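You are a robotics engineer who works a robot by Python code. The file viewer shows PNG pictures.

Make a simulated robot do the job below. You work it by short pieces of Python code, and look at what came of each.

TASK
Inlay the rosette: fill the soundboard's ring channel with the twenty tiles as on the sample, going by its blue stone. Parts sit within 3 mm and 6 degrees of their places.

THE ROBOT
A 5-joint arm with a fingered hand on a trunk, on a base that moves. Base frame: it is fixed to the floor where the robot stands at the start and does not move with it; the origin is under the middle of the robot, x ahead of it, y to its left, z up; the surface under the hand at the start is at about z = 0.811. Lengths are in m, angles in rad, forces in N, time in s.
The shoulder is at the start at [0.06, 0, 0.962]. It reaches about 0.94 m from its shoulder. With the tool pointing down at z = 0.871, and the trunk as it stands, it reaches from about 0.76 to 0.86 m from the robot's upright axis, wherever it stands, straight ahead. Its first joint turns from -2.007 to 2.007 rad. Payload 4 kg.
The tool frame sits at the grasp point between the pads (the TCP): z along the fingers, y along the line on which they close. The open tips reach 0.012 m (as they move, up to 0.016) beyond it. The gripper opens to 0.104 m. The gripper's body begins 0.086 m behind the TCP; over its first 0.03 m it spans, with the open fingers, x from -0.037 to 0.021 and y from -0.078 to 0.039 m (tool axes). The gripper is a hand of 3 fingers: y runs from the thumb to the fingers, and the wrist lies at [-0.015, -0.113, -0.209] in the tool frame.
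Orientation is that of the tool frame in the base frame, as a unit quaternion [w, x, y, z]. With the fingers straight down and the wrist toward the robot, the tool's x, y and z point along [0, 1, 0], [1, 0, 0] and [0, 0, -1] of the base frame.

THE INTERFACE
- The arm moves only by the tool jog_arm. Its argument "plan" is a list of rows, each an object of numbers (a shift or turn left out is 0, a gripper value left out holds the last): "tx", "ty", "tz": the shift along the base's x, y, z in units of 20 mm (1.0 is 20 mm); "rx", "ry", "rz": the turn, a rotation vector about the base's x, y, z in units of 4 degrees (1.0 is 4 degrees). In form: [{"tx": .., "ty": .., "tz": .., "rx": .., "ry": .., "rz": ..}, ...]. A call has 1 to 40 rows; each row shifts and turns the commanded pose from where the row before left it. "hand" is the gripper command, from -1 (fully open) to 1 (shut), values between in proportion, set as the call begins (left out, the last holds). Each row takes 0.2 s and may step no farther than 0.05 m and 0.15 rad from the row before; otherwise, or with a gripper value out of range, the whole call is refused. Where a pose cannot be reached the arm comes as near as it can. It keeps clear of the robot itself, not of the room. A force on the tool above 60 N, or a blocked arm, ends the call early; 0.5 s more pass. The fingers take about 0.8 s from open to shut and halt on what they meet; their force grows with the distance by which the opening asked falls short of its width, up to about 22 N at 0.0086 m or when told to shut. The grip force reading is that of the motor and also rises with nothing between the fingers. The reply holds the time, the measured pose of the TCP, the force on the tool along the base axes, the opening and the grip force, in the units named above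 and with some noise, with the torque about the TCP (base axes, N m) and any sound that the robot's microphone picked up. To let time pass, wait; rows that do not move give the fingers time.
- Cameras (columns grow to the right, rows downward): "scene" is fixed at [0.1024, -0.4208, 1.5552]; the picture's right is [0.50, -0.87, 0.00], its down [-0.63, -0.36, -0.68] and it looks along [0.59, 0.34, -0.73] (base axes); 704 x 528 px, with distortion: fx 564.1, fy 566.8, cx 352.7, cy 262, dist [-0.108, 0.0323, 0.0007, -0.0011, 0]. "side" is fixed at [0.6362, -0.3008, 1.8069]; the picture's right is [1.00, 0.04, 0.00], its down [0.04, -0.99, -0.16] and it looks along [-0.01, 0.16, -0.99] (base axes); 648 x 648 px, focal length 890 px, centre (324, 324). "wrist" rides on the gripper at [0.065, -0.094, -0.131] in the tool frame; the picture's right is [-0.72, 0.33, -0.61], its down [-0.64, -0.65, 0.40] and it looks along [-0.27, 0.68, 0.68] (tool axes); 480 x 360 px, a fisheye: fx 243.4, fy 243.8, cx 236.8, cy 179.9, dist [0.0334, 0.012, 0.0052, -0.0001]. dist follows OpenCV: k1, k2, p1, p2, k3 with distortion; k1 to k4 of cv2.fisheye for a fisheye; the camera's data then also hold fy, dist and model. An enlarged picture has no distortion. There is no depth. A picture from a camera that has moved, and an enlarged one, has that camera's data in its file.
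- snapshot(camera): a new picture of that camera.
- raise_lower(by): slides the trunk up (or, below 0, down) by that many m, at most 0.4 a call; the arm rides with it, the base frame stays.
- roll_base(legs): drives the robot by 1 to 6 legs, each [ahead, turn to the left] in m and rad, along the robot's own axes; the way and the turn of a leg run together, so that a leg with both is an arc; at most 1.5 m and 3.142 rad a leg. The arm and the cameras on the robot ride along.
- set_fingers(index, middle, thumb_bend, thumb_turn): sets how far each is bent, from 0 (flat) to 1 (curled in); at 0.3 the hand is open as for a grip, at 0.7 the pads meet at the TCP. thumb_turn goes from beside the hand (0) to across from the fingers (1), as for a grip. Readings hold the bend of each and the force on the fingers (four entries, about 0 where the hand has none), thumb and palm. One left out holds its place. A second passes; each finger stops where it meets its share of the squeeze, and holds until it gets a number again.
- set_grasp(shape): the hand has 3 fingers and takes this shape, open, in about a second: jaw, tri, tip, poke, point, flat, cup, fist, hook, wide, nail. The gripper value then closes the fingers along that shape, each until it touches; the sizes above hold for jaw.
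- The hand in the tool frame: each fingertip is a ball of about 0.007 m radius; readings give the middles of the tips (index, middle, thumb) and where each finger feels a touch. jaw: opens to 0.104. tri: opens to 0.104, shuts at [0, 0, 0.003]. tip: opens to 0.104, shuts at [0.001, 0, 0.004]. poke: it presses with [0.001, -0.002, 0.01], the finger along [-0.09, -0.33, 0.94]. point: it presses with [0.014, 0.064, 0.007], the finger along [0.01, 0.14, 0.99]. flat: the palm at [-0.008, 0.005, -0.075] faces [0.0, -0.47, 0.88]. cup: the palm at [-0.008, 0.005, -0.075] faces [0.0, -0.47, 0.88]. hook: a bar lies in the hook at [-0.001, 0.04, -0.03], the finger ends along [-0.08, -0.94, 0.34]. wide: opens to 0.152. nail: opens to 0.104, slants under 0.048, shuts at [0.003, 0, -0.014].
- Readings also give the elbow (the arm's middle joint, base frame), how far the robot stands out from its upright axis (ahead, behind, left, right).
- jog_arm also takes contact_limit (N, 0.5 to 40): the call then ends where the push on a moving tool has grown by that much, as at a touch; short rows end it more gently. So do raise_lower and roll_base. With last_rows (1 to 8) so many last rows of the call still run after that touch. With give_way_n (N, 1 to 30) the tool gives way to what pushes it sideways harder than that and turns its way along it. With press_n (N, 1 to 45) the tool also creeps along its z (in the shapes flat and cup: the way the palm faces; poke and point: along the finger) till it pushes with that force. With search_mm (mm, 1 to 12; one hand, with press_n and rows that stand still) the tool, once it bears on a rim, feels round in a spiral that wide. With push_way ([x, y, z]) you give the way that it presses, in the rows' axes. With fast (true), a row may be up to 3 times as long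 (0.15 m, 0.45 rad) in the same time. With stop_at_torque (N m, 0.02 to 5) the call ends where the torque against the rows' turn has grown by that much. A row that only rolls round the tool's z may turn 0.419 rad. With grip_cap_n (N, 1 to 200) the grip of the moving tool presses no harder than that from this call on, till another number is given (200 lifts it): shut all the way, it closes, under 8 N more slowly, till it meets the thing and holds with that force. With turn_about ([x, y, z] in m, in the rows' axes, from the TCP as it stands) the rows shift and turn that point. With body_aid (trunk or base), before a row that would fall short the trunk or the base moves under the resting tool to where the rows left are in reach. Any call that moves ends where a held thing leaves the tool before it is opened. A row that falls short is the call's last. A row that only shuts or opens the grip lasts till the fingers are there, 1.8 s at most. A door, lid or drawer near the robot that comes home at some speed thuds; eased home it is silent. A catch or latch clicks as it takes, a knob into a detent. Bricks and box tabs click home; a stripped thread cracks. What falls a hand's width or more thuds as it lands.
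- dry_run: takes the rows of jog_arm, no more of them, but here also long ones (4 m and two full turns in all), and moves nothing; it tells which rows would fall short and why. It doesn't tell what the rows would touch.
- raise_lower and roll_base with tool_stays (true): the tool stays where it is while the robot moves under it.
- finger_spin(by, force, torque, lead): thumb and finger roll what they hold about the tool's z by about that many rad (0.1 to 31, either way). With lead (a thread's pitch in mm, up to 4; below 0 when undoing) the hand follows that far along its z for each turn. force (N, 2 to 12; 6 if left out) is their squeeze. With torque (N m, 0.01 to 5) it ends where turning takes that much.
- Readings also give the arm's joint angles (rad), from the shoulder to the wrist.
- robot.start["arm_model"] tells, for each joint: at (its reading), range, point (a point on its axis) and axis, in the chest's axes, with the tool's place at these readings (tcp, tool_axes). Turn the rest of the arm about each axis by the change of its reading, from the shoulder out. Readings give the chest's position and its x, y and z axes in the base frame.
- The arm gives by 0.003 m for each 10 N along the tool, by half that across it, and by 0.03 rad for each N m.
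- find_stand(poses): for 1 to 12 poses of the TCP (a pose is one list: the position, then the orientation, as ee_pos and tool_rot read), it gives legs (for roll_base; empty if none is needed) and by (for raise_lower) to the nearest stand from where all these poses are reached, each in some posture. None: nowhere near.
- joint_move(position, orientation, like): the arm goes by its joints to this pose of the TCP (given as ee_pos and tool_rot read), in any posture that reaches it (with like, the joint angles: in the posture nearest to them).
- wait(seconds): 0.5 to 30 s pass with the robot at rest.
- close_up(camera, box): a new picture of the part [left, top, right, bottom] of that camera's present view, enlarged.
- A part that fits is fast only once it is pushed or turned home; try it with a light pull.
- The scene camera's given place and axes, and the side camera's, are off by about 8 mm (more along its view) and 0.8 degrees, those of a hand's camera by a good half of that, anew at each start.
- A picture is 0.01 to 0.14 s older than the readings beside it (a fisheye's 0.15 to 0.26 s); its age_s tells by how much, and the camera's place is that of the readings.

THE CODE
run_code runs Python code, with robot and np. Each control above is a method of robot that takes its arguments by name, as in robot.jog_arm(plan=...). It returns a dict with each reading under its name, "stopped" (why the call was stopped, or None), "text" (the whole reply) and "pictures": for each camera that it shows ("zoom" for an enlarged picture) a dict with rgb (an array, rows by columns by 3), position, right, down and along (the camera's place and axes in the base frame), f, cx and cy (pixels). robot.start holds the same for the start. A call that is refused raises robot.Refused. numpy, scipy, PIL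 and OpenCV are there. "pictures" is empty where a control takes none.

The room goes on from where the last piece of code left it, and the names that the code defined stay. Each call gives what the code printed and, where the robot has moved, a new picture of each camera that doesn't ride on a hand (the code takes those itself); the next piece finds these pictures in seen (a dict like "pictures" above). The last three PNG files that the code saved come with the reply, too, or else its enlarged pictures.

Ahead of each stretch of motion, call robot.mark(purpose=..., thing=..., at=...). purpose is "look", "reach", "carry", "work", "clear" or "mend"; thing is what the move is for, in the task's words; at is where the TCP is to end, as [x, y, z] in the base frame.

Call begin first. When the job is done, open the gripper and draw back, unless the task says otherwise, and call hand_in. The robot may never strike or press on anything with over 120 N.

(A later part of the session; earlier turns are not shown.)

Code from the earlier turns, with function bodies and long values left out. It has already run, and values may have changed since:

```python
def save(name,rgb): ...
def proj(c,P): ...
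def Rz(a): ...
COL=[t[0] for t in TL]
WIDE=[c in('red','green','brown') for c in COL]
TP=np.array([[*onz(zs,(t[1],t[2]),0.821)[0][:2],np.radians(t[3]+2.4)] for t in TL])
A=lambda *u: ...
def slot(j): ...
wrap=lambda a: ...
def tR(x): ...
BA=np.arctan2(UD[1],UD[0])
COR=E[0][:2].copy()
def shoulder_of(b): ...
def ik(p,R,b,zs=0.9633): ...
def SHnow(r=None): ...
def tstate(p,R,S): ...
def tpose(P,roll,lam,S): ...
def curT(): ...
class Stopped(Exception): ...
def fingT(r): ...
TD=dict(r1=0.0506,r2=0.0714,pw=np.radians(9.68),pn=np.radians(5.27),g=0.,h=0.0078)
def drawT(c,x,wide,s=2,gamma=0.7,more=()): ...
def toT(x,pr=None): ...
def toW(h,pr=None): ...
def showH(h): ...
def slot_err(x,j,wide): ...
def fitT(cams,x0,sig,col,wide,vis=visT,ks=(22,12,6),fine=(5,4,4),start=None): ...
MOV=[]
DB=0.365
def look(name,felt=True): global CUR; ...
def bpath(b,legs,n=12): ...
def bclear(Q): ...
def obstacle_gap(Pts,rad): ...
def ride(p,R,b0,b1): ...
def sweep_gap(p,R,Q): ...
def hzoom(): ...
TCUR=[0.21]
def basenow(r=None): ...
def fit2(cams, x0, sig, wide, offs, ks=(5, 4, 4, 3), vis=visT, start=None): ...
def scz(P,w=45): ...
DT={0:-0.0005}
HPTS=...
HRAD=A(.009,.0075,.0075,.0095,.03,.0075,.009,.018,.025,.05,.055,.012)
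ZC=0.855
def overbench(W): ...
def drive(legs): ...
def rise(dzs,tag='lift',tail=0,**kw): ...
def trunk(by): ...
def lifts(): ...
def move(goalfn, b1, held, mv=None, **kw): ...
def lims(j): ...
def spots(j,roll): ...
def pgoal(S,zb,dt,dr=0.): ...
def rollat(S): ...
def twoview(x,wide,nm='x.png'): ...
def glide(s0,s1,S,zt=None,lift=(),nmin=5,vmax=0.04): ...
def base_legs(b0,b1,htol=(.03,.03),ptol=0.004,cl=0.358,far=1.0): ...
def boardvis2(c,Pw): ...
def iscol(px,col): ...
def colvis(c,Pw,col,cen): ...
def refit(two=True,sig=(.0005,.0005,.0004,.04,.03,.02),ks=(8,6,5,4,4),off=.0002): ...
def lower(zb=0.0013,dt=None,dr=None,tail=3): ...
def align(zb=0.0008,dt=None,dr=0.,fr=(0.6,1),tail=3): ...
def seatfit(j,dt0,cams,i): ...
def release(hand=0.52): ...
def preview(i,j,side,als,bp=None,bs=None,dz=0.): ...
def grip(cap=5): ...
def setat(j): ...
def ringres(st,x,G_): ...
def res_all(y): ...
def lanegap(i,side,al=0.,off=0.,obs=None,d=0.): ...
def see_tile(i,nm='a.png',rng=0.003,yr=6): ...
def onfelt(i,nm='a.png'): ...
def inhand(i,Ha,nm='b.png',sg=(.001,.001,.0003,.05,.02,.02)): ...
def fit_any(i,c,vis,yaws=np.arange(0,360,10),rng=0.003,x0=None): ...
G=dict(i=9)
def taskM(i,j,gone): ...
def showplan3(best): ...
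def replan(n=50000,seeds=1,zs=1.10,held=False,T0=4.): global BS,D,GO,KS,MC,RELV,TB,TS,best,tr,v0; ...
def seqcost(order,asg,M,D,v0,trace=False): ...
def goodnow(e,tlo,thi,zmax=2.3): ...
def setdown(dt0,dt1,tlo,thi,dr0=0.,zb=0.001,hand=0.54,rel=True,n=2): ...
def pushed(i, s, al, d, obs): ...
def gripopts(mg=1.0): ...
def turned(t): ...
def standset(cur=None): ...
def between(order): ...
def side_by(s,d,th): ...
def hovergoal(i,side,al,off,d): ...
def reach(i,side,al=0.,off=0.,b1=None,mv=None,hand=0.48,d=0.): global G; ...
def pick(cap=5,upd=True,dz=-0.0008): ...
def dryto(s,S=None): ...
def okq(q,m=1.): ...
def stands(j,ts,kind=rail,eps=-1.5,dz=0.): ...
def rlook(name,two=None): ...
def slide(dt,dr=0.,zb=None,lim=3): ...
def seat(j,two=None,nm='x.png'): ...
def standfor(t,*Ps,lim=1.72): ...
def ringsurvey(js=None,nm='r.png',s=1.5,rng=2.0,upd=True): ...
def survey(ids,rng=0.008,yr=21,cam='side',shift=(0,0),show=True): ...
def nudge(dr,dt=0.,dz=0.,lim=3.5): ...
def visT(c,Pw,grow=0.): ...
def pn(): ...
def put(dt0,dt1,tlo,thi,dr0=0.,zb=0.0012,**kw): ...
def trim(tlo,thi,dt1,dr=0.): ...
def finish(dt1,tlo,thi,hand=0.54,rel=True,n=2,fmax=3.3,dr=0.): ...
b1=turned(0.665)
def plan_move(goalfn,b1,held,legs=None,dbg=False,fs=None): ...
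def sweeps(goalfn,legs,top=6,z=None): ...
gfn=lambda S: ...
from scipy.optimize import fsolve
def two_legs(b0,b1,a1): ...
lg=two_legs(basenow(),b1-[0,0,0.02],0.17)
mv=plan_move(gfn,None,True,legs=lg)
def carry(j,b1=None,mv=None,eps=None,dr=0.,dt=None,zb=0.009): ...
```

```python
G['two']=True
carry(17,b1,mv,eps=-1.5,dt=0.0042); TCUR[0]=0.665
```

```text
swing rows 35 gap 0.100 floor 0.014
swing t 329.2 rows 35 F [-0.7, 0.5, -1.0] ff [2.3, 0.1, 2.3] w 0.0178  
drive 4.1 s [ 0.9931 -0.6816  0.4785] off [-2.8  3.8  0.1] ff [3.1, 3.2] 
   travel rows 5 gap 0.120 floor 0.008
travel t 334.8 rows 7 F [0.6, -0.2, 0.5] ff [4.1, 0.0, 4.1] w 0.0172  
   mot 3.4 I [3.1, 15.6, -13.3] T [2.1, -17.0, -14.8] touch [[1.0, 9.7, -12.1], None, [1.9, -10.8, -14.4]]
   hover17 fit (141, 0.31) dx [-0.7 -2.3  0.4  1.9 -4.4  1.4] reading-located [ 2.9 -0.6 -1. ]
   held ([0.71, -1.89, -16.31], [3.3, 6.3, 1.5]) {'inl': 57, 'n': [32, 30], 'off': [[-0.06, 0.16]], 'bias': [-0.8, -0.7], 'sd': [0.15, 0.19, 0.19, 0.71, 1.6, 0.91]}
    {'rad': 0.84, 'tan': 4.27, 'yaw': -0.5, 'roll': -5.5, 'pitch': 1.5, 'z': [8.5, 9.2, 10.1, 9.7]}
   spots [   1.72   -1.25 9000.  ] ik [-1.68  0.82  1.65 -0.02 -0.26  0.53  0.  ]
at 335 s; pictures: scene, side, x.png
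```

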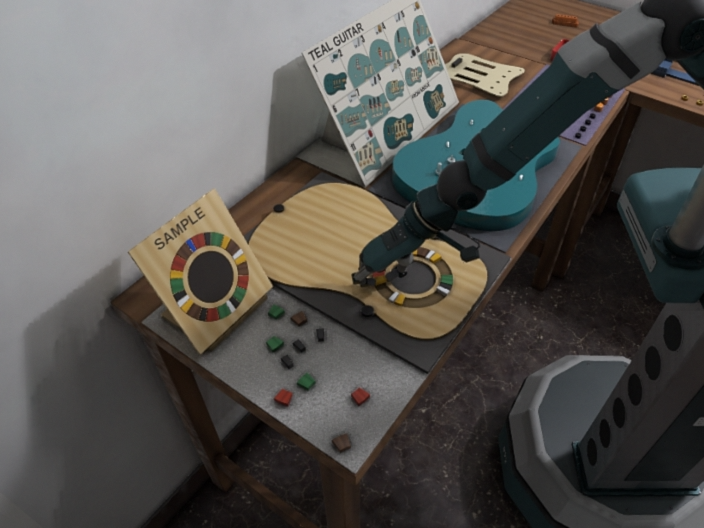

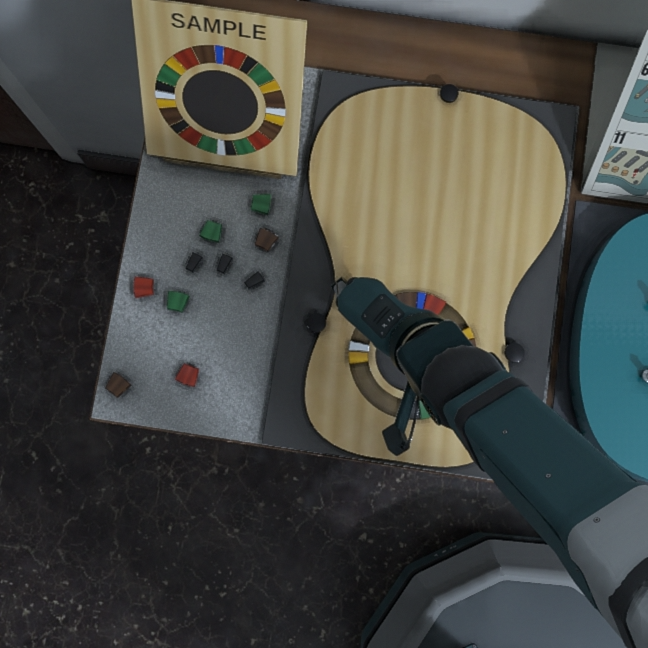

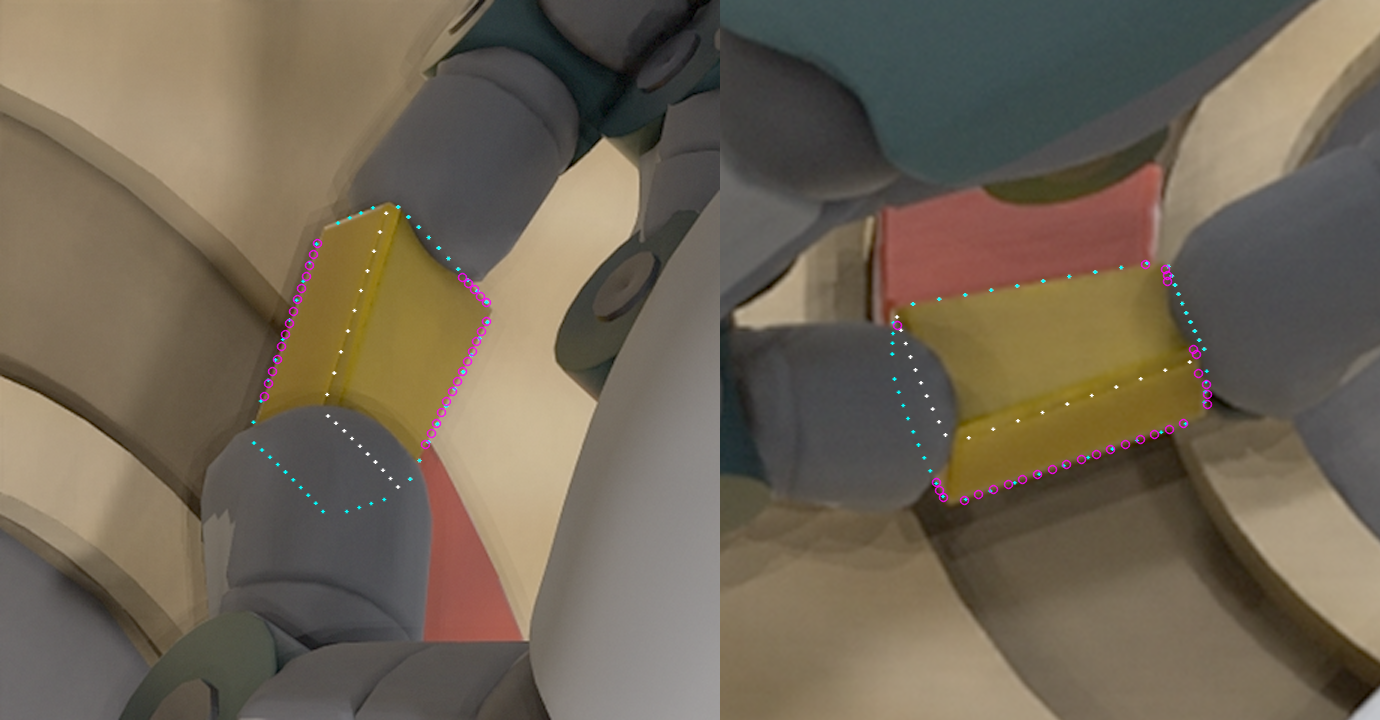

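```python
lower(zb=0.0012,dt=0.0038,dr=0.0)
```

```text
step [ 0.92 -0.25 -7.24] [0.25 0.02]
lower t 336.2 rows 6 F [0.4, 0.0, -0.2] ff [4.1, 0.0, 4.2] w 0.0175  
   mot 2.7 I [3.1, 15.6, -13.3] T [2.1, -17.0, -14.8] touch [[0.7, 9.9, -12.6], None, [1.1, -11.3, -13.3]]
   low17 fit (142, 0.28) dx [-0.7 -0.1  1.2  1.  -3.8  0.9] reading-located [ 2.6 -1.5 -0.3]
   held ([0.66, -1.6, -16.17], [4.3, 5.8, 2.0]) {'inl': 62, 'n': [33, 33], 'off': [[-0.01, 0.18]], 'bias': [-0.5, -0.8], 'sd': [0.14, 0.19, 0.19, 0.68, 1.58, 0.88]}
    {'rad': -0.15, 'tan': 3.79, 'yaw': -0.6, 'roll': -6.1, 'pitch': 2.3, 'z': [0.9, 1.9, 2.9, 2.3]}
at 336 s; pictures: scene, side, x.png
```

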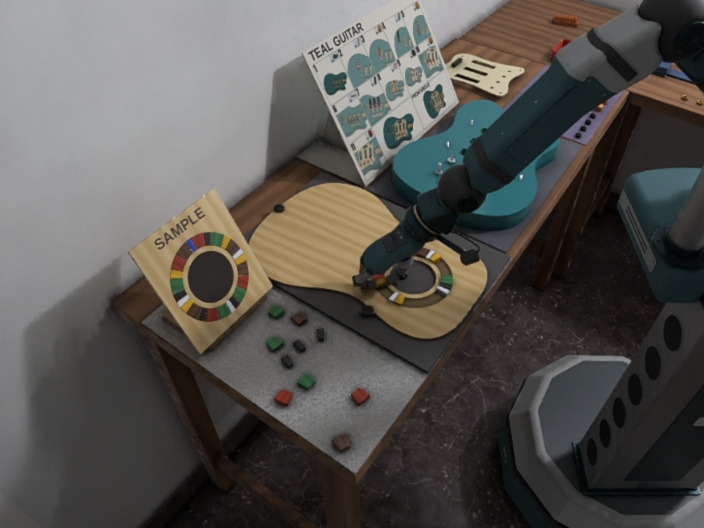

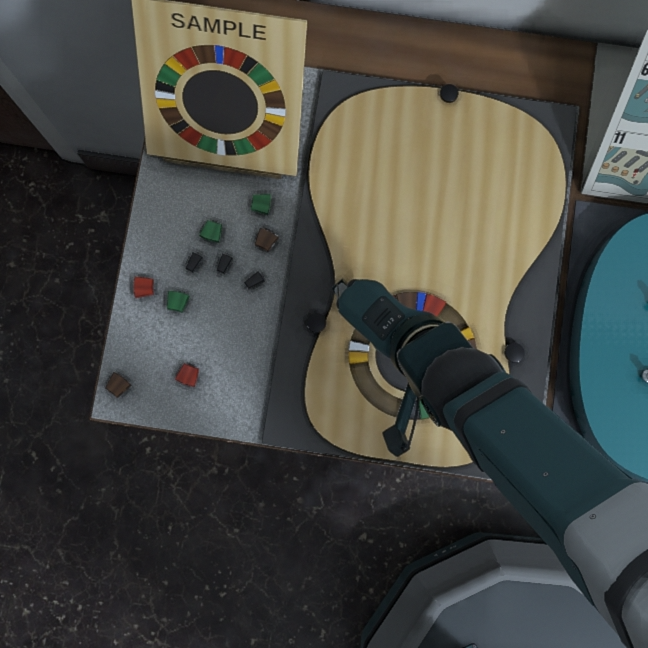

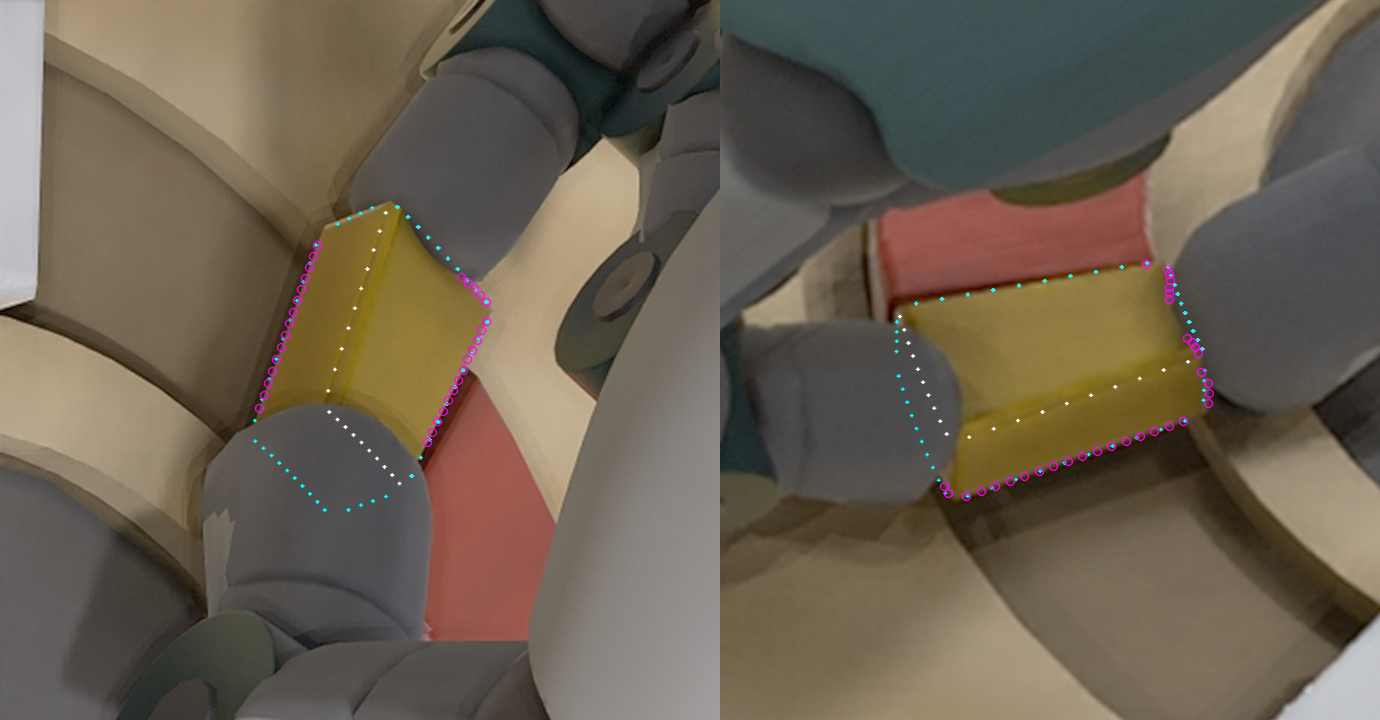

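```python
def setroll(deg,pitch=None,two=True):
    x=toW(G['H']); c0=x[:3]+tR(x)@[0,0,-TD['h']/2]; x[4]=np.radians(deg)
    if pitch is not None: x[5]=np.radians(pitch)
    x[:3]=c0-tR(x)@[0,0,-TD['h']/2]; G['H']=toT(x); refit(two,sig=(.0005,.0005,.0004,.04,.003,.02),ks=(6,5,4,4))
setroll(-0.5,1.0)
```

```text
held ([0.34, -1.37, -16.21], [3.9, 11.4, 1.9]) {'inl': 60, 'n': [33, 39], 'off': [[0.05, 0.24]], 'bias': [-0.2, -1.1], 'sd': [0.14, 0.18, 0.19, 0.7, 0.17, 0.86]}
    {'rad': 0.15, 'tan': 4.25, 'yaw': -0.9, 'roll': -0.5, 'pitch': 2.0, 'z': [1.6, 2.4, 2.5, 1.8]}
at 336 s; pictures: x.png
```

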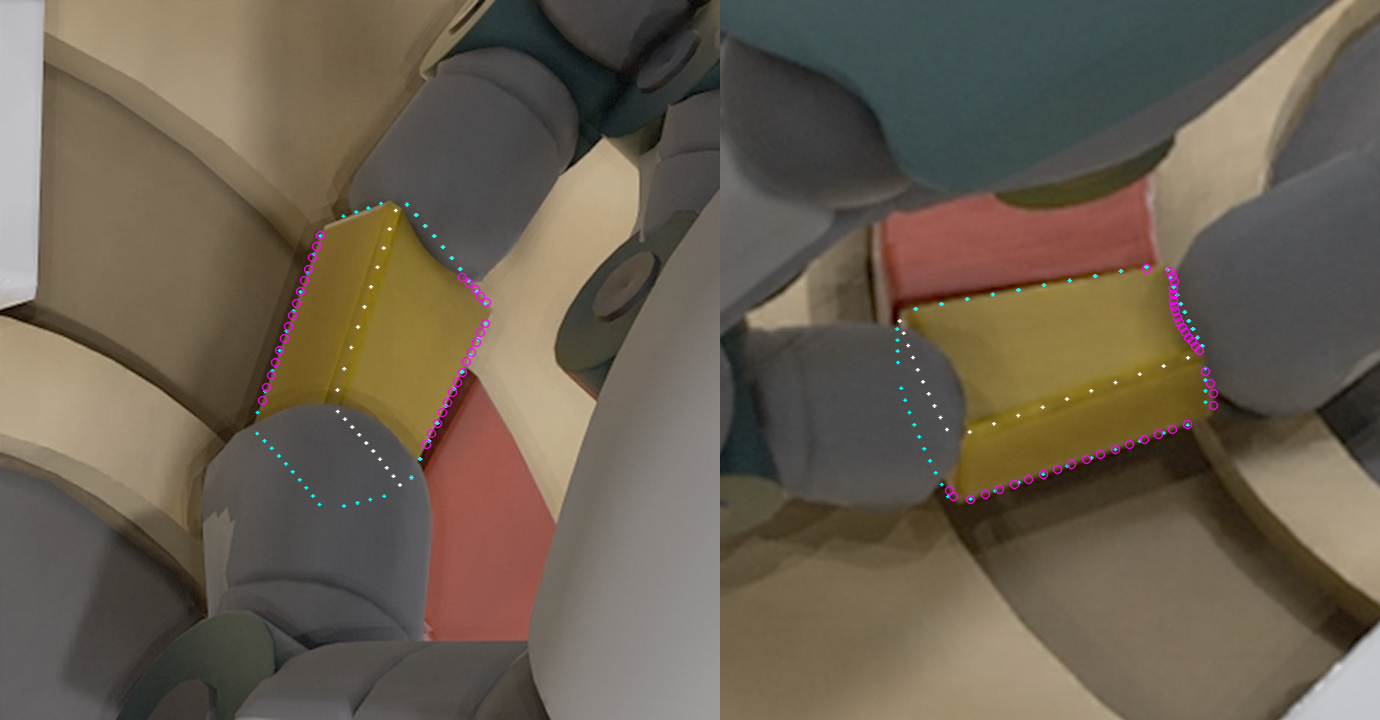

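```python
def endmask(P,x0):
    L=(P-x0[:3])@tR(x0); return ~((abs(L[:,0])>.0088)&(L[:,2]>-.001)&(abs(L[:,1])<.0040))
def refit(two=True,sig=(.0005,.0005,.0004,.04,.03,.02),ks=(8,6,5,4,4),off=.0002):
    i=G['i']; x0=toW(G['H']); cams=[hzoom()]+([scz(x0[:3])] if two else [])
    x=fit2(cams,x0,np.array(sig),WIDE[i],(0,off),ks=ks,vis=lambda c,P:(visT(c,P,0.0) if c is cams[0] else colvis(c,P,COL[i],x0[:3]-[0,0,.004])&endmask(P,x0))&boardvis2(c,P)); ob=fitT.ob
    G['H']=toT(x); e={k:(v if k=='z' else float(v)) for k,v in slot_err(x,G['j'],WIDE[i]).items()}; G['e']=e; print('   held',showH(G['H']),fit2.info); print('   ',e)
    ims=[drawT(cams[0],x,WIDE[i],1.5,gamma=.6)]
    if two: u=(proj(cams[1],x[:3])[0]*3).astype(int); ims.append(drawT(cams[1],x,WIDE[i],3,gamma=.6)[u[1]-340:u[1]+380,u[0]-330:u[0]+330])
    save('x.png',np.hstack(ims))
def rlook(name,two=None):
    look(name,felt=False); refit(G.get('two',True) if two is None else two,sig=(.0006,.0006,.0003,.05,G.get('sr',.04 if WIDE[G['i']] else .015),.02)); return G['e']
setroll(-0.5,1.0)
finish(-1.2,-2.0,-0.3)
```

```text
held ([0.38, -1.63, -16.3], [3.1, 11.4, 1.3]) {'inl': 54, 'n': [33, 25], 'off': [[0.05, 0.01]], 'bias': [-0.3, -0.1], 'sd': [0.15, 0.19, 0.19, 0.75, 0.17, 0.91]}
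    {'rad': -0.01, 'tan': 4.3, 'yaw': -0.2, 'roll': -0.5, 'pitch': 1.3, 'z': [1.8, 2.3, 2.4, 2.0]}
slide t 337.6 rows 6 F [0.0, -1.6, 0.2] ff [4.0, 0.0, 3.8] w 0.0175  
   mot 3.1 I [3.1, 15.6, -13.3] T [3.2, -16.9, -15.3] touch [[2.0, 9.9, -12.6], None, [1.4, -10.5, -14.3]]
   mean force [-1.25, -0.73, 0.3]
   sl17 fit (140, 0.28) dx [-1.3  0.9  1.8  1.5 -3.1 -0.2] reading-located [ 3.1 -0.7 -1.3]
   held ([0.92, -1.71, -16.38], [3.3, 11.1, 1.6]) {'inl': 56, 'n': [33, 26], 'off': [[0.11, 0.2]], 'bias': [-0.2, -0.1], 'sd': [0.14, 0.18, 0.2, 0.72, 0.82, 0.92]}
    {'rad': 0.46, 'tan': -1.12, 'yaw': -0.2, 'roll': 2.6, 'pitch': 1.7, 'z': [2.4, 2.9, 2.5, 1.8]}
open t 338.8 rows 3 F [-0.7, -0.2, 0.2] ff [0.0, 0.1, 0.0] w 0.0238  
   mot 0.1 I [3.2, 19.5, -13.0] T [2.4, -19.7, -14.5] touch -
   open17 fit (144, 0.32) dx [-1.1  1.1  1.7  1.5 -2.9 -0.2] reading-located [ 3.  -0.8 -1.4]
   seated? {'rad': -0.38, 'tan': -0.51, 'yaw': 0.8, 'roll': -0.1, 'pitch': 0.4, 'z': [-2.6, -2.5, -2.5, -2.6]} {'inl': 88, 'n': [44, 46], 'off': [[0.01, -0.02]], 'bias': [-0.6, 0.8], 'sd': [0.14, 0.21, 0.2, 0.66, 0.85, 1.0]}
at 339 s; pictures: scene, side, w.png, x.png
```

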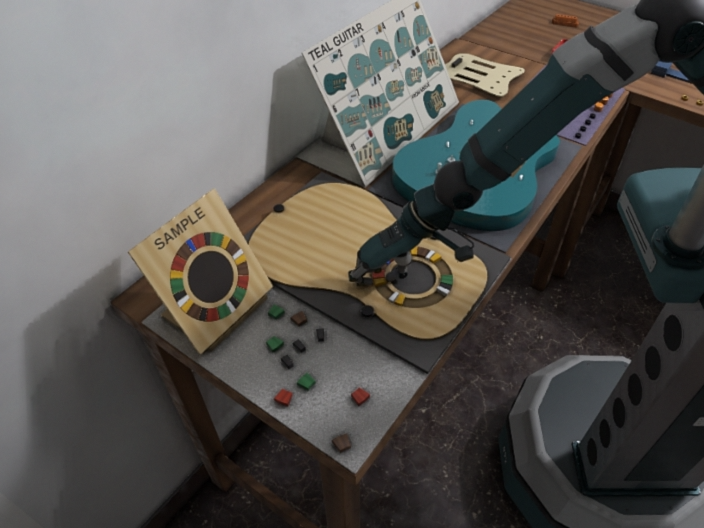

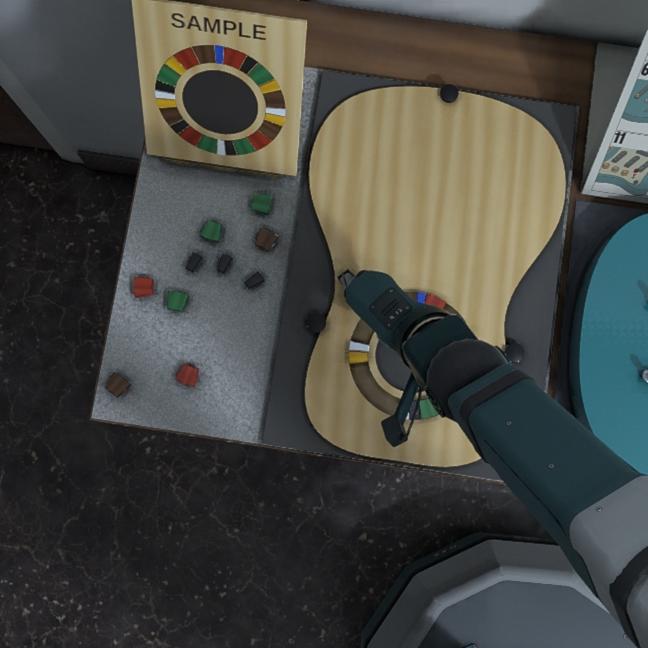

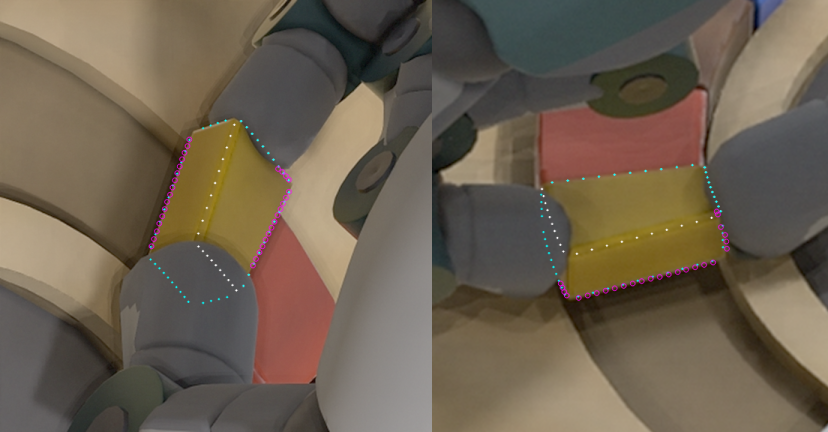

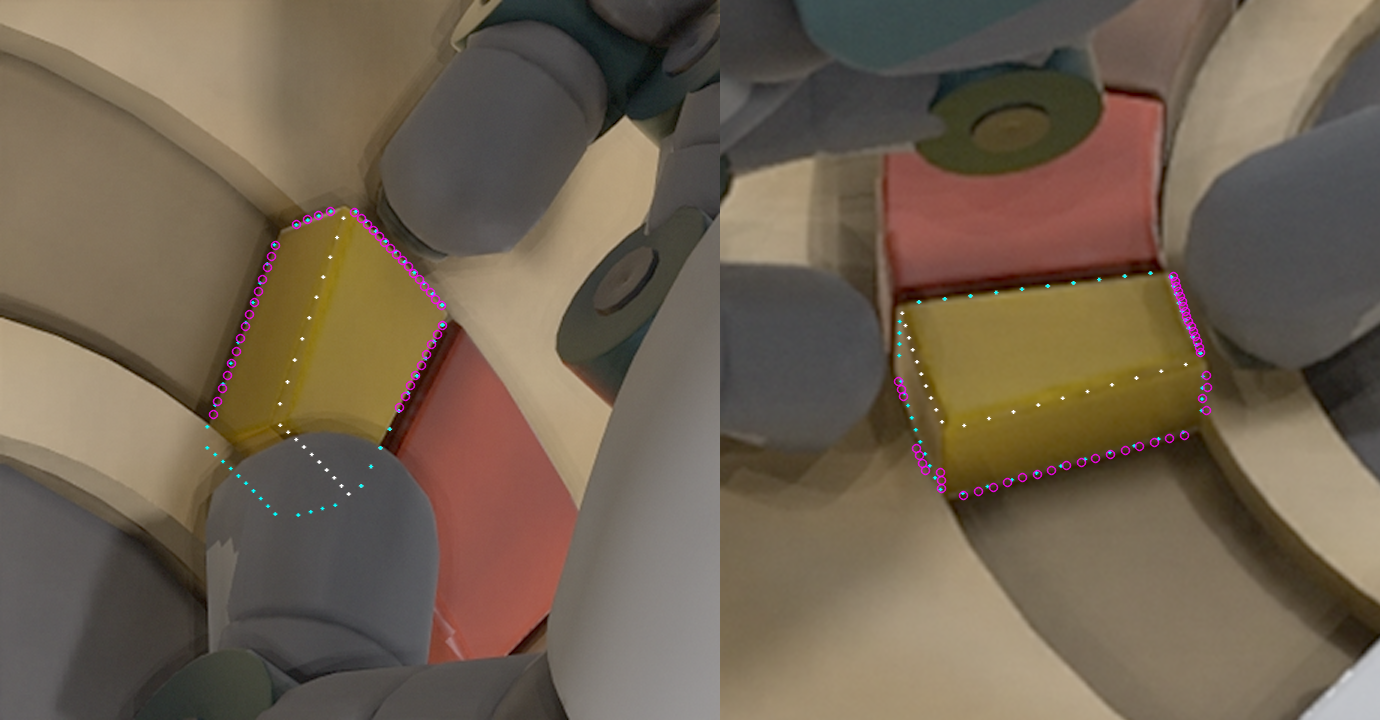

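```python
DT[18]=-0.001; DT[19]=-0.0003
replan(n=60000,seeds=2)
```

```text
[93.4, 93.4, 93.4]
cost 93.4 moves 7 dist 5.34
 tile 18 black  slot  1 s0 al   5 off  0.0 sw   0  t  0.00  tau    1   -> t  0.00  tau   -3  
 tile 17 black  slot 15 s1 al  10 off  0.0 sw  25  t  0.00  tau    7Fz -> t -0.75  tau    5  
 tile  4 green  slot  2 s0 al  10 off  0.0 sw   0  t -0.75  tau    2 z -> t -0.18  tau   -3  
 tile 11 brown  slot 13 s1 al   0 off  0.0 sw   0  t -0.18  tau    9F  -> t -0.18  tau   16  
 tile 19 black  slot 12 s0 al   5 off  0.0 sw   0  t -0.18  tau   11   -> t -0.06  tau   14F 
 tile  3 red    slot 11 s1 al   0 off  0.0 sw   0  t -0.06  tau   -3   -> t -0.06  tau   -3  
 tile  6 green  slot 16 s0 al   5 off  0.0 sw   0  t -0.06  tau   -8   -> t  0.84T tau  -13  
 tile  5 green  slot 10 s1 al  15 off  0.0 sw   0  t  0.18  tau    4   -> t  0.18  tau   -4  
 tile  8 brown  slot  6 s0 al   5 off  0.0 sw   0  t  0.18  tau   15   -> t -0.75  tau   17  
 tile  1 red    slot  7 s1 al   0 off  0.0 sw   0  t -0.75  tau   -6   -> t  0.66T tau   -7
at 339 s; pictures: none, as the robot has not moved
```

```python
survey([1,3,4,5,6,8,11,17,18,19],rng=0.003,yr=9)
for t in (-0.06,0.0,0.04,0.08): 
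    b=standfor(t,TP[18],slot(1)); print(t,b.round(3)); preview(18,1,0,(0,5,10),b,b)
```

```text
tile 1 moved [ 0.2 -0. ] 0.0 60 [63]
tile 3 moved [-0.1  0.2] 0.2 57 [63]
tile 4 moved [ 0.  -0.2] -0.2 59 [61]
tile 5 moved [-0.1  0. ] -0.3 53 [60]
tile 6 moved [0.  0.1] 0.4 36 [46]
tile 8 moved [0.2 0. ] -0.2 54 [56]
tile 11 moved [-1.   0.6] 1.6 58 [60]
tile 17 moved [-1.5  0.8] 0.3 60 [60]
tile 18 moved [-0.9  2.2] -0.4 46 [47]
tile 19 moved [ 0.7 -1. ] -2.1 44 [54]
-0.06 [ 0.275 -0.607 -0.266]
al 0 tau   1.0 ok [-1.5, 0.73, 1.89, -0.16, 0.03, 0.47] tau  -5.2 ok [-1.11, 0.87, 1.55, 0.05, -0.14, 0.55] {}
al 5 tau  -2.7 ok [-1.51, 0.73, 1.89, -0.15, -0.07, 0.47] tau  -9.1 ok [-1.12, 0.87, 1.55, 0.04, -0.25, 0.55] {}
al 10 tau  -6.5 ok [-1.51, 0.73, 1.89, -0.16, -0.17, 0.47] tau -13.1 ok [-1.12, 0.86, 1.56, 0.01, -0.35, 0.55] {5: 3.9}
0.0 [ 0.334 -0.618 -0.101]
al 0 tau   5.5 ok [-1.43, 0.71, 1.95, -0.2, 0.16, 0.45] tau  -2.0 ok [-1.02, 0.79, 1.71, -0.03, -0.05, 0.51] {}
al 5 tau   1.7 ok [-1.44, 0.71, 1.94, -0.19, 0.05, 0.45] tau  -5.8 ok [-1.02, 0.79, 1.71, -0.03, -0.16, 0.51] {}
al 10 tau  -2.0 ok [-1.44, 0.71, 1.94, -0.18, -0.05, 0.45] tau  -9.6 ok [-1.03, 0.79, 1.71, -0.05, -0.26, 0.51] {5: 3.9}
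0.04 [ 0.374 -0.622 -0.101]
al 0 tau   8.6 ok [-1.5, 0.71, 1.97, -0.23, 0.24, 0.45] tau   0.4 ok [-1.07, 0.75, 1.79, -0.07, 0.02, 0.49] {}
al 5 tau   4.8 ok [-1.5, 0.71, 1.96, -0.2, 0.14, 0.45] tau  -3.3 ok [-1.07, 0.75, 1.79, -0.07, -0.09, 0.49] {}
al 10 tau   1.0 ok [-1.51, 0.71, 1.95, -0.19, 0.03, 0.45] tau  -7.1 ok [-1.08, 0.75, 1.79, -0.08, -0.19, 0.49] {5: 3.9}
0.08 [ 0.414 -0.626 -0.101]
al 0 tau  11.9 ok [-1.57, 0.71, 1.99, -0.25, 0.33, 0.44] tau   3.0 ok [-1.13, 0.72, 1.86, -0.12, 0.09, 0.47] {}
al 5 tau   7.9 ok [-1.57, 0.71, 1.97, -0.22, 0.22, 0.45] tau  -0.8 ok [-1.13, 0.72, 1.86, -0.11, -0.02, 0.48] {}
al 10 tau   4.1 ok [-1.58, 0.71, 1.96, -0.2, 0.12, 0.45] tau  -4.5 ok [-1.14, 0.72, 1.86, -0.11, -0.12, 0.48] {5: 3.9}
at 339 s; pictures: none, as the robot has not moved
```

```python
b1=standfor(-0.005,TP[18],slot(1)); gfn=hovergoal(18,0,7,0,0)
def best_two(b1,gfn,held,a1s):
    o=[]
    for a1 in a1s:
        l=two_legs(basenow(),b1,a1); c1,c2=bclear(bpath(basenow(),l,12)); print('a1',a1,'clear',c1.min().round(3),c1.max().round(3),c2.min().round(3),end=' ')
        if c1.min()<0.357: print(l.round(3).tolist(),'too near'); continue
        try: o.append(plan_move(gfn,None,held,legs=l))
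        except Stopped as e: print(e); o.append(None)
    return o
o=best_two(b1,gfn,False,(-0.25,-0.35,-0.45,-0.55))
```

```text
a1 -0.25 clear 0.361 0.414 0.906 no way {'ik': 45, 'sweep': 137, 'glide': 0} need 0.015
a1 -0.35 clear 0.361 0.428 0.906 legs [[-0.35, -0.854], [-0.336, 0.26]] end [ 0.329 -0.618 -0.115] arm before 0.13 after 0.16 gap 0.057 over bench -0.032 from [ 0.73 -0.24] to [ 0.35 -0.1 ] roll [ 0.23  0.13 -0.  ] rows 5 6 ik [-1.44  0.67  1.94 -0.14  0.    0.45  0.  ]
a1 -0.45 clear 0.361 0.439 0.906 legs [[-0.45, -0.938], [-0.241, 0.344]] end [ 0.329 -0.618 -0.115] arm before 0.13 after 0.11 gap 0.058 over bench 0.022 from [ 0.77 -0.22] to [ 0.41 -0.11] roll [ 0.23  0.11 -0.  ] rows 5 5 ik [-1.44  0.67  1.94 -0.14  0.    0.45  0.  ]
a1 -0.55 clear 0.361 0.449 0.906 legs [[-0.55, -1.021], [-0.147, 0.428]] end [ 0.329 -0.618 -0.115] arm before 0.07 after 0.09 gap 0.069 over bench 0.025 from [ 0.75 -0.16] to [ 0.42 -0.05] roll [ 0.23  0.13 -0.  ] rows 5 5 ik [-1.44  0.67  1.94 -0.14  0.    0.45  0.  ]
at 339 s; pictures: none, as the robot has not moved
```

```python
reach(18,0,al=7,b1=b1,mv=o[-1],hand=0.48); TCUR[0]=-0.005
print(basenow()); preview(18,1,0,(4,7,9))
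```

```text
swing rows 7 gap 0.088 floor 0.018
swing t 340.8 rows 7 F [-0.1, 0.2, 0.1] ff [0.0, 0.1, 0.0] w 0.0263  
drive 4.8 s [ 0.347  -0.6013 -0.1602] off [17.5 16.6 -2.6] ff [0.0, 0.0] 
   travel rows 5 gap 0.058 floor 0.016
travel t 347.3 rows 7 F [-0.4, -0.9, -0.6] ff [0.0, 0.1, 0.0] w 0.0263  
   hover18 fit (236, 0.37) dx [ 0.1 -0.6  1.1 -0.5 -1.3  0.9] reading-located [ 0.5 -1.3 -1.5]
   tile 18 moved [ 0.91 -2.26] 0.2 [41] [41]
   pin err along -0.07 across 0.56 z 17.92 [-0.4  -0.04]
   tau 0.9 lanes {} ik [-1.51  0.69  2.   -0.22  0.03  0.44  0.  ]
[ 0.3468 -0.6013 -0.1605]
al 4 tau   3.1 ok [-1.51, 0.69, 2.0, -0.22, 0.09, 0.44] tau  -4.9 ok [-1.08, 0.76, 1.78, -0.07, -0.13, 0.49] {}
al 7 tau   0.9 ok [-1.51, 0.69, 2.0, -0.22, 0.03, 0.44] tau  -7.2 ok [-1.09, 0.76, 1.78, -0.08, -0.2, 0.49] {}
al 9 tau  -0.6 ok [-1.52, 0.69, 2.0, -0.22, -0.01, 0.44] tau  -8.8 ok [-1.09, 0.75, 1.79, -0.08, -0.24, 0.49] {}
at 347 s; pictures: scene, side, a.png
```

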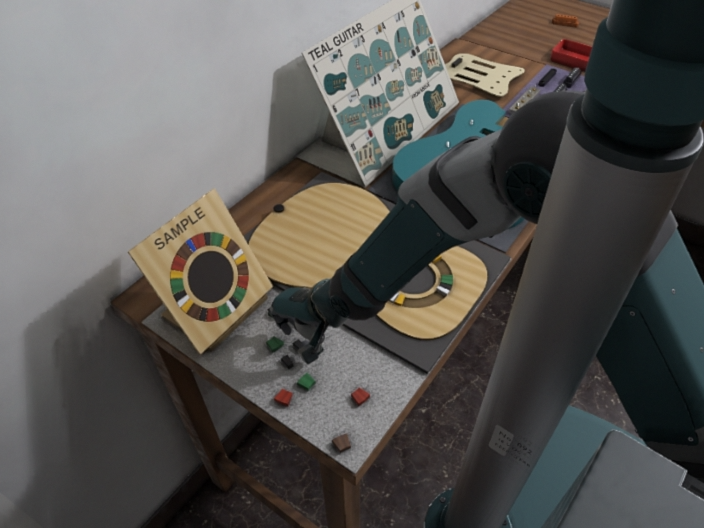

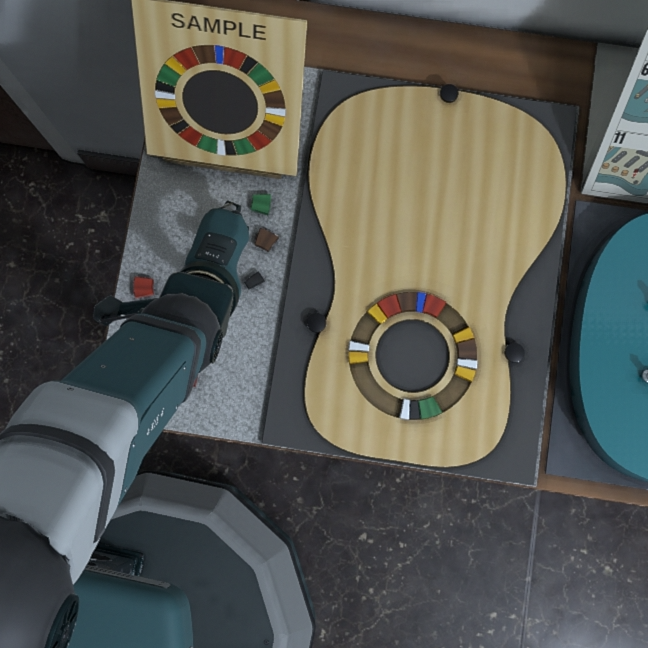

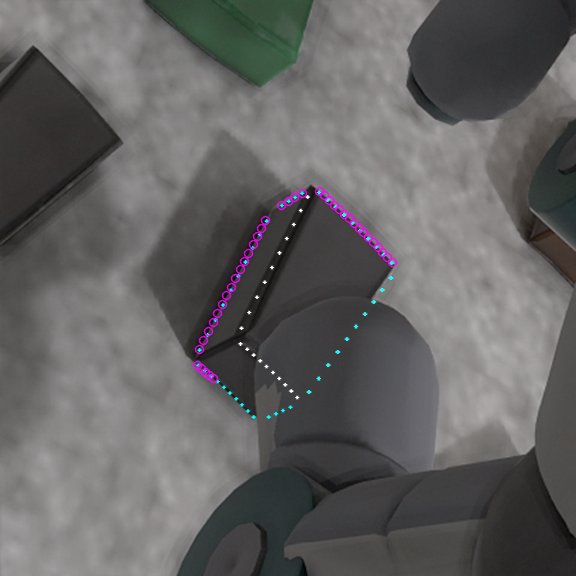

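```python
TP[17]=[0.4737,-0.073,1.1343]; TP[19]=[0.5445,-0.0911,0.6285]
ringsurvey(upd=False)
setat(1); pick()
G['j']=1; G['eps']=np.radians(-1.5); print('roll at slot',rollat(SHnow()),lims(1))
```

```text
tan 0:-0.5 3:+0.7 4:-0.4 5:-0.9 8:-0.0 9:-0.1 14:+1.5 17:-1.9 18:-1.4 19:-0.9
   step [  1.46  -2.33 -18.68] [0.76 0.04]
down t 348.5 rows 4 F [-0.3, -0.4, 0.7] ff [0.1, 0.0, 0.2] w 0.0264  
press t 349.4 rows 3 F [1.6, -1.1, 3.1] ff [1.2, 0.0, 1.9] w 0.0267  
   mot 0.1 I [1.7, 21.3, -14.3] T [1.6, -22.0, -15.1] touch [[5.9, 16.9, -6.1], None, [0.9, -23.6, -7.8]]
   down18 fit (214, 0.33) dx [-1.1  1.6  0.2  0.8 -2.5 -0.3] reading-located [ 1.7 -2.  -0.9]
   pin err along 1.49 across 0.15 z -1.53 [ 0.1  -0.41]
shut t 350.5 rows 3 F [-0.2, -1.1, 4.4] ff [6.6, 0.0, 7.1] w 0.0171  
   mot 4.9 I [3.4, 14.9, -13.6] T [2.0, -17.1, -15.2] touch [[3.4, 10.3, -12.2], None, [0.6, -13.3, -12.4]]
   shut18 fit (212, 0.34) dx [-1.5  1.4  0.2  0.9 -2.5 -0.1] reading-located [ 1.5 -2.  -0.7]
   on felt ([1.33, -2.44, -16.93], [1.1, -0.8, 3.8]) [34, 34, 34] [34]
lift t 351.9 rows 6 F [0.1, -0.2, 0.5] ff [5.0, 0.1, 5.1] w 0.0163  
   mot 4.7 I [3.3, 14.8, -12.9] T [2.0, -17.1, -15.2] touch [[2.9, 10.3, -13.6], None, [0.8, -10.6, -13.6]]
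   lift18 fit (275, 0.33) dx [ 0.3  0.3  1.6 -0.7 -2.2 -1.2] reading-located [ 1.  -0.9 -1. ]
   held ([1.25, -2.34, -16.88], [1.6, -2.6, 4.0]) [34] [35]
roll at slot -7.195908112388907 (None, np.float64(0.00022000000000000177), -0.00247, 0.00103)
at 352 s; pictures: scene, side, r.png, y.png
```

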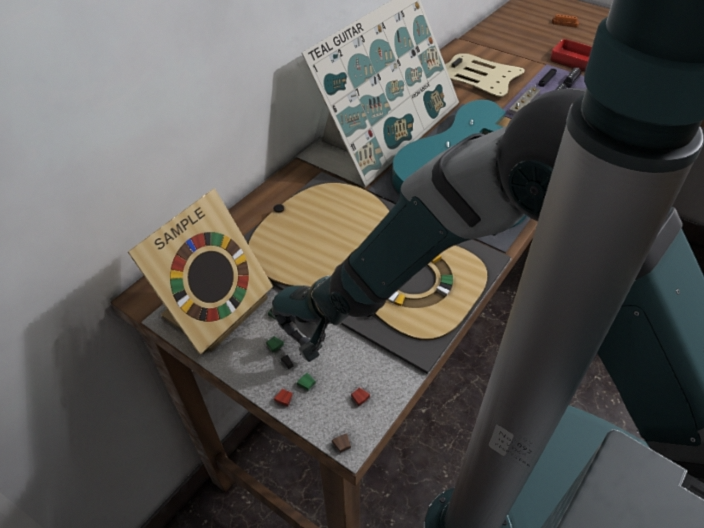

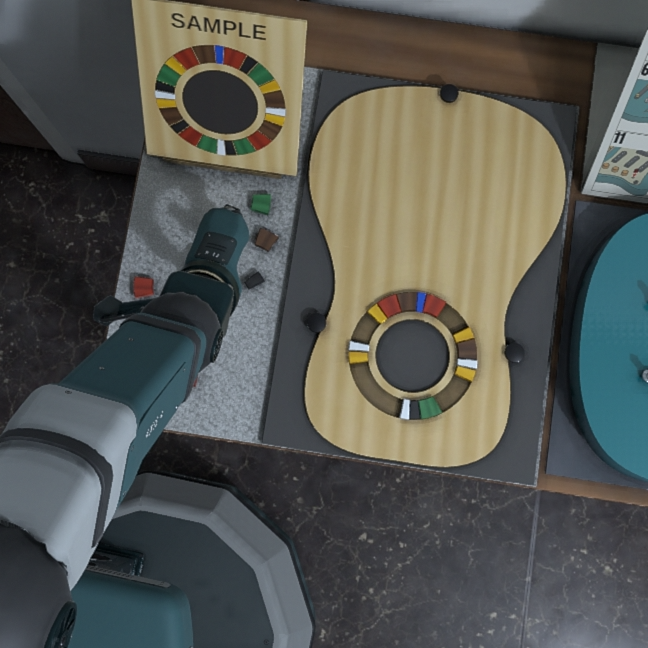

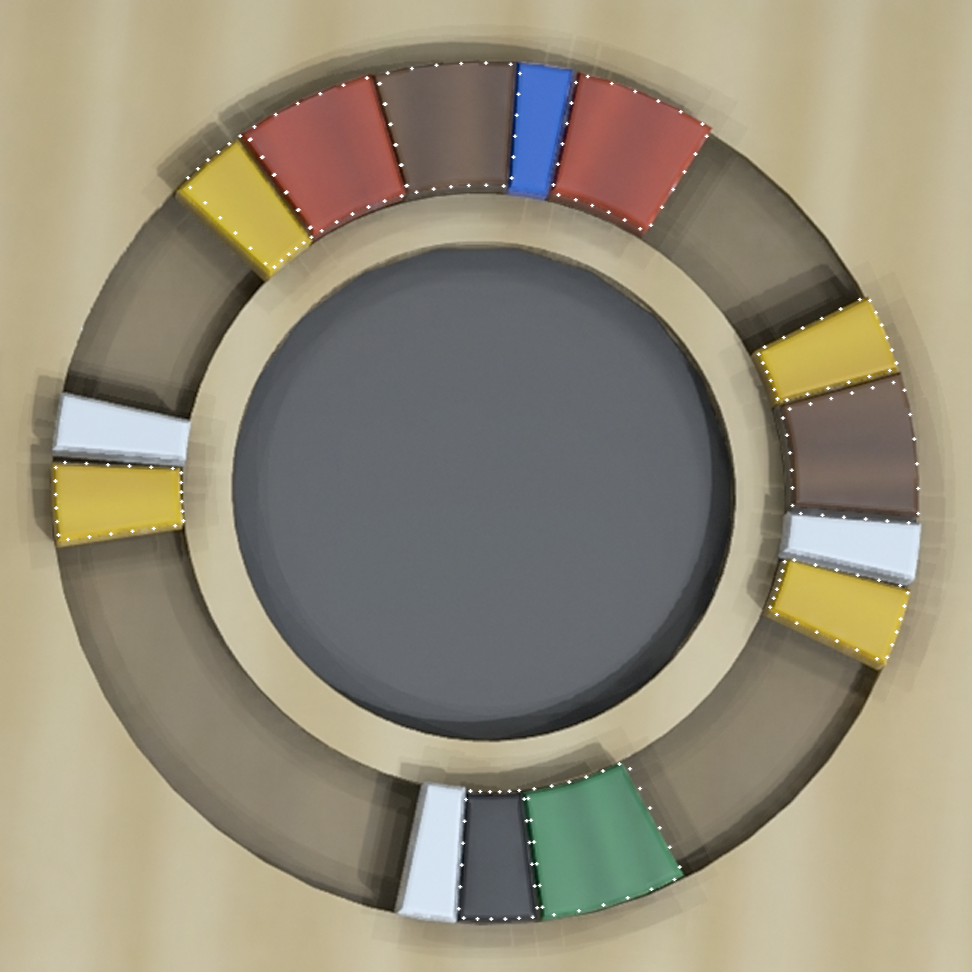

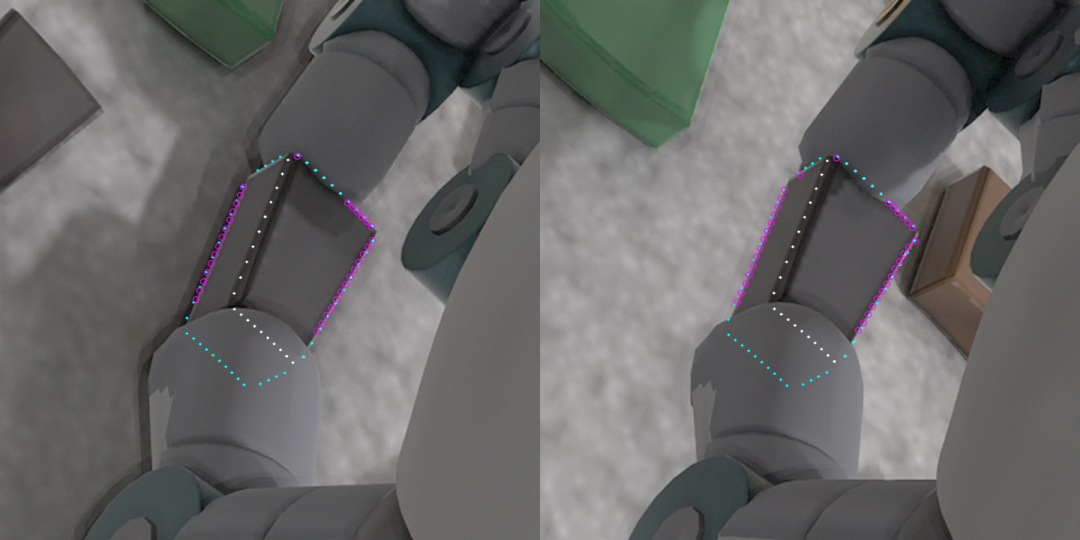

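```python
G['two']=True
carry(1,dt=-0.0036)
```

```text
travel rows 10 gap 0.068 floor 0.008
travel t 354.4 rows 12 F [0.1, 0.3, 0.4] ff [4.9, 0.1, 5.0] w 0.0163  
   mot 5.2 I [3.3, 14.8, -12.9] T [2.0, -17.1, -15.2] touch [[3.4, 10.4, -13.3], None, [1.4, -10.5, -13.2]]
   hover1 fit (84, 0.37) dx [-0.9 -0.2  0.1 -0.3 -2.  -0.1] reading-located [ 0.2 -1.5 -0.2]
   held ([1.19, -2.14, -16.84], [1.8, -3.0, 3.7]) {'inl': 35, 'n': [35, 0], 'off': [[0.0, 0.0]], 'bias': [-1.7, 0.0], 'sd': [0.28, 0.18, 0.26, 0.52, 0.67, 1.0]}
    {'rad': 1.84, 'tan': -3.76, 'yaw': 0.5, 'roll': -5.4, 'pitch': -0.3, 'z': [8.4, 8.5, 9.4, 9.7]}
   spots [  -1.8     0.11 9000.  ] ik [-1.08  0.76  1.78 -0.08 -0.12  0.49  0.  ]
at 354 s; pictures: scene, side, x.png
```

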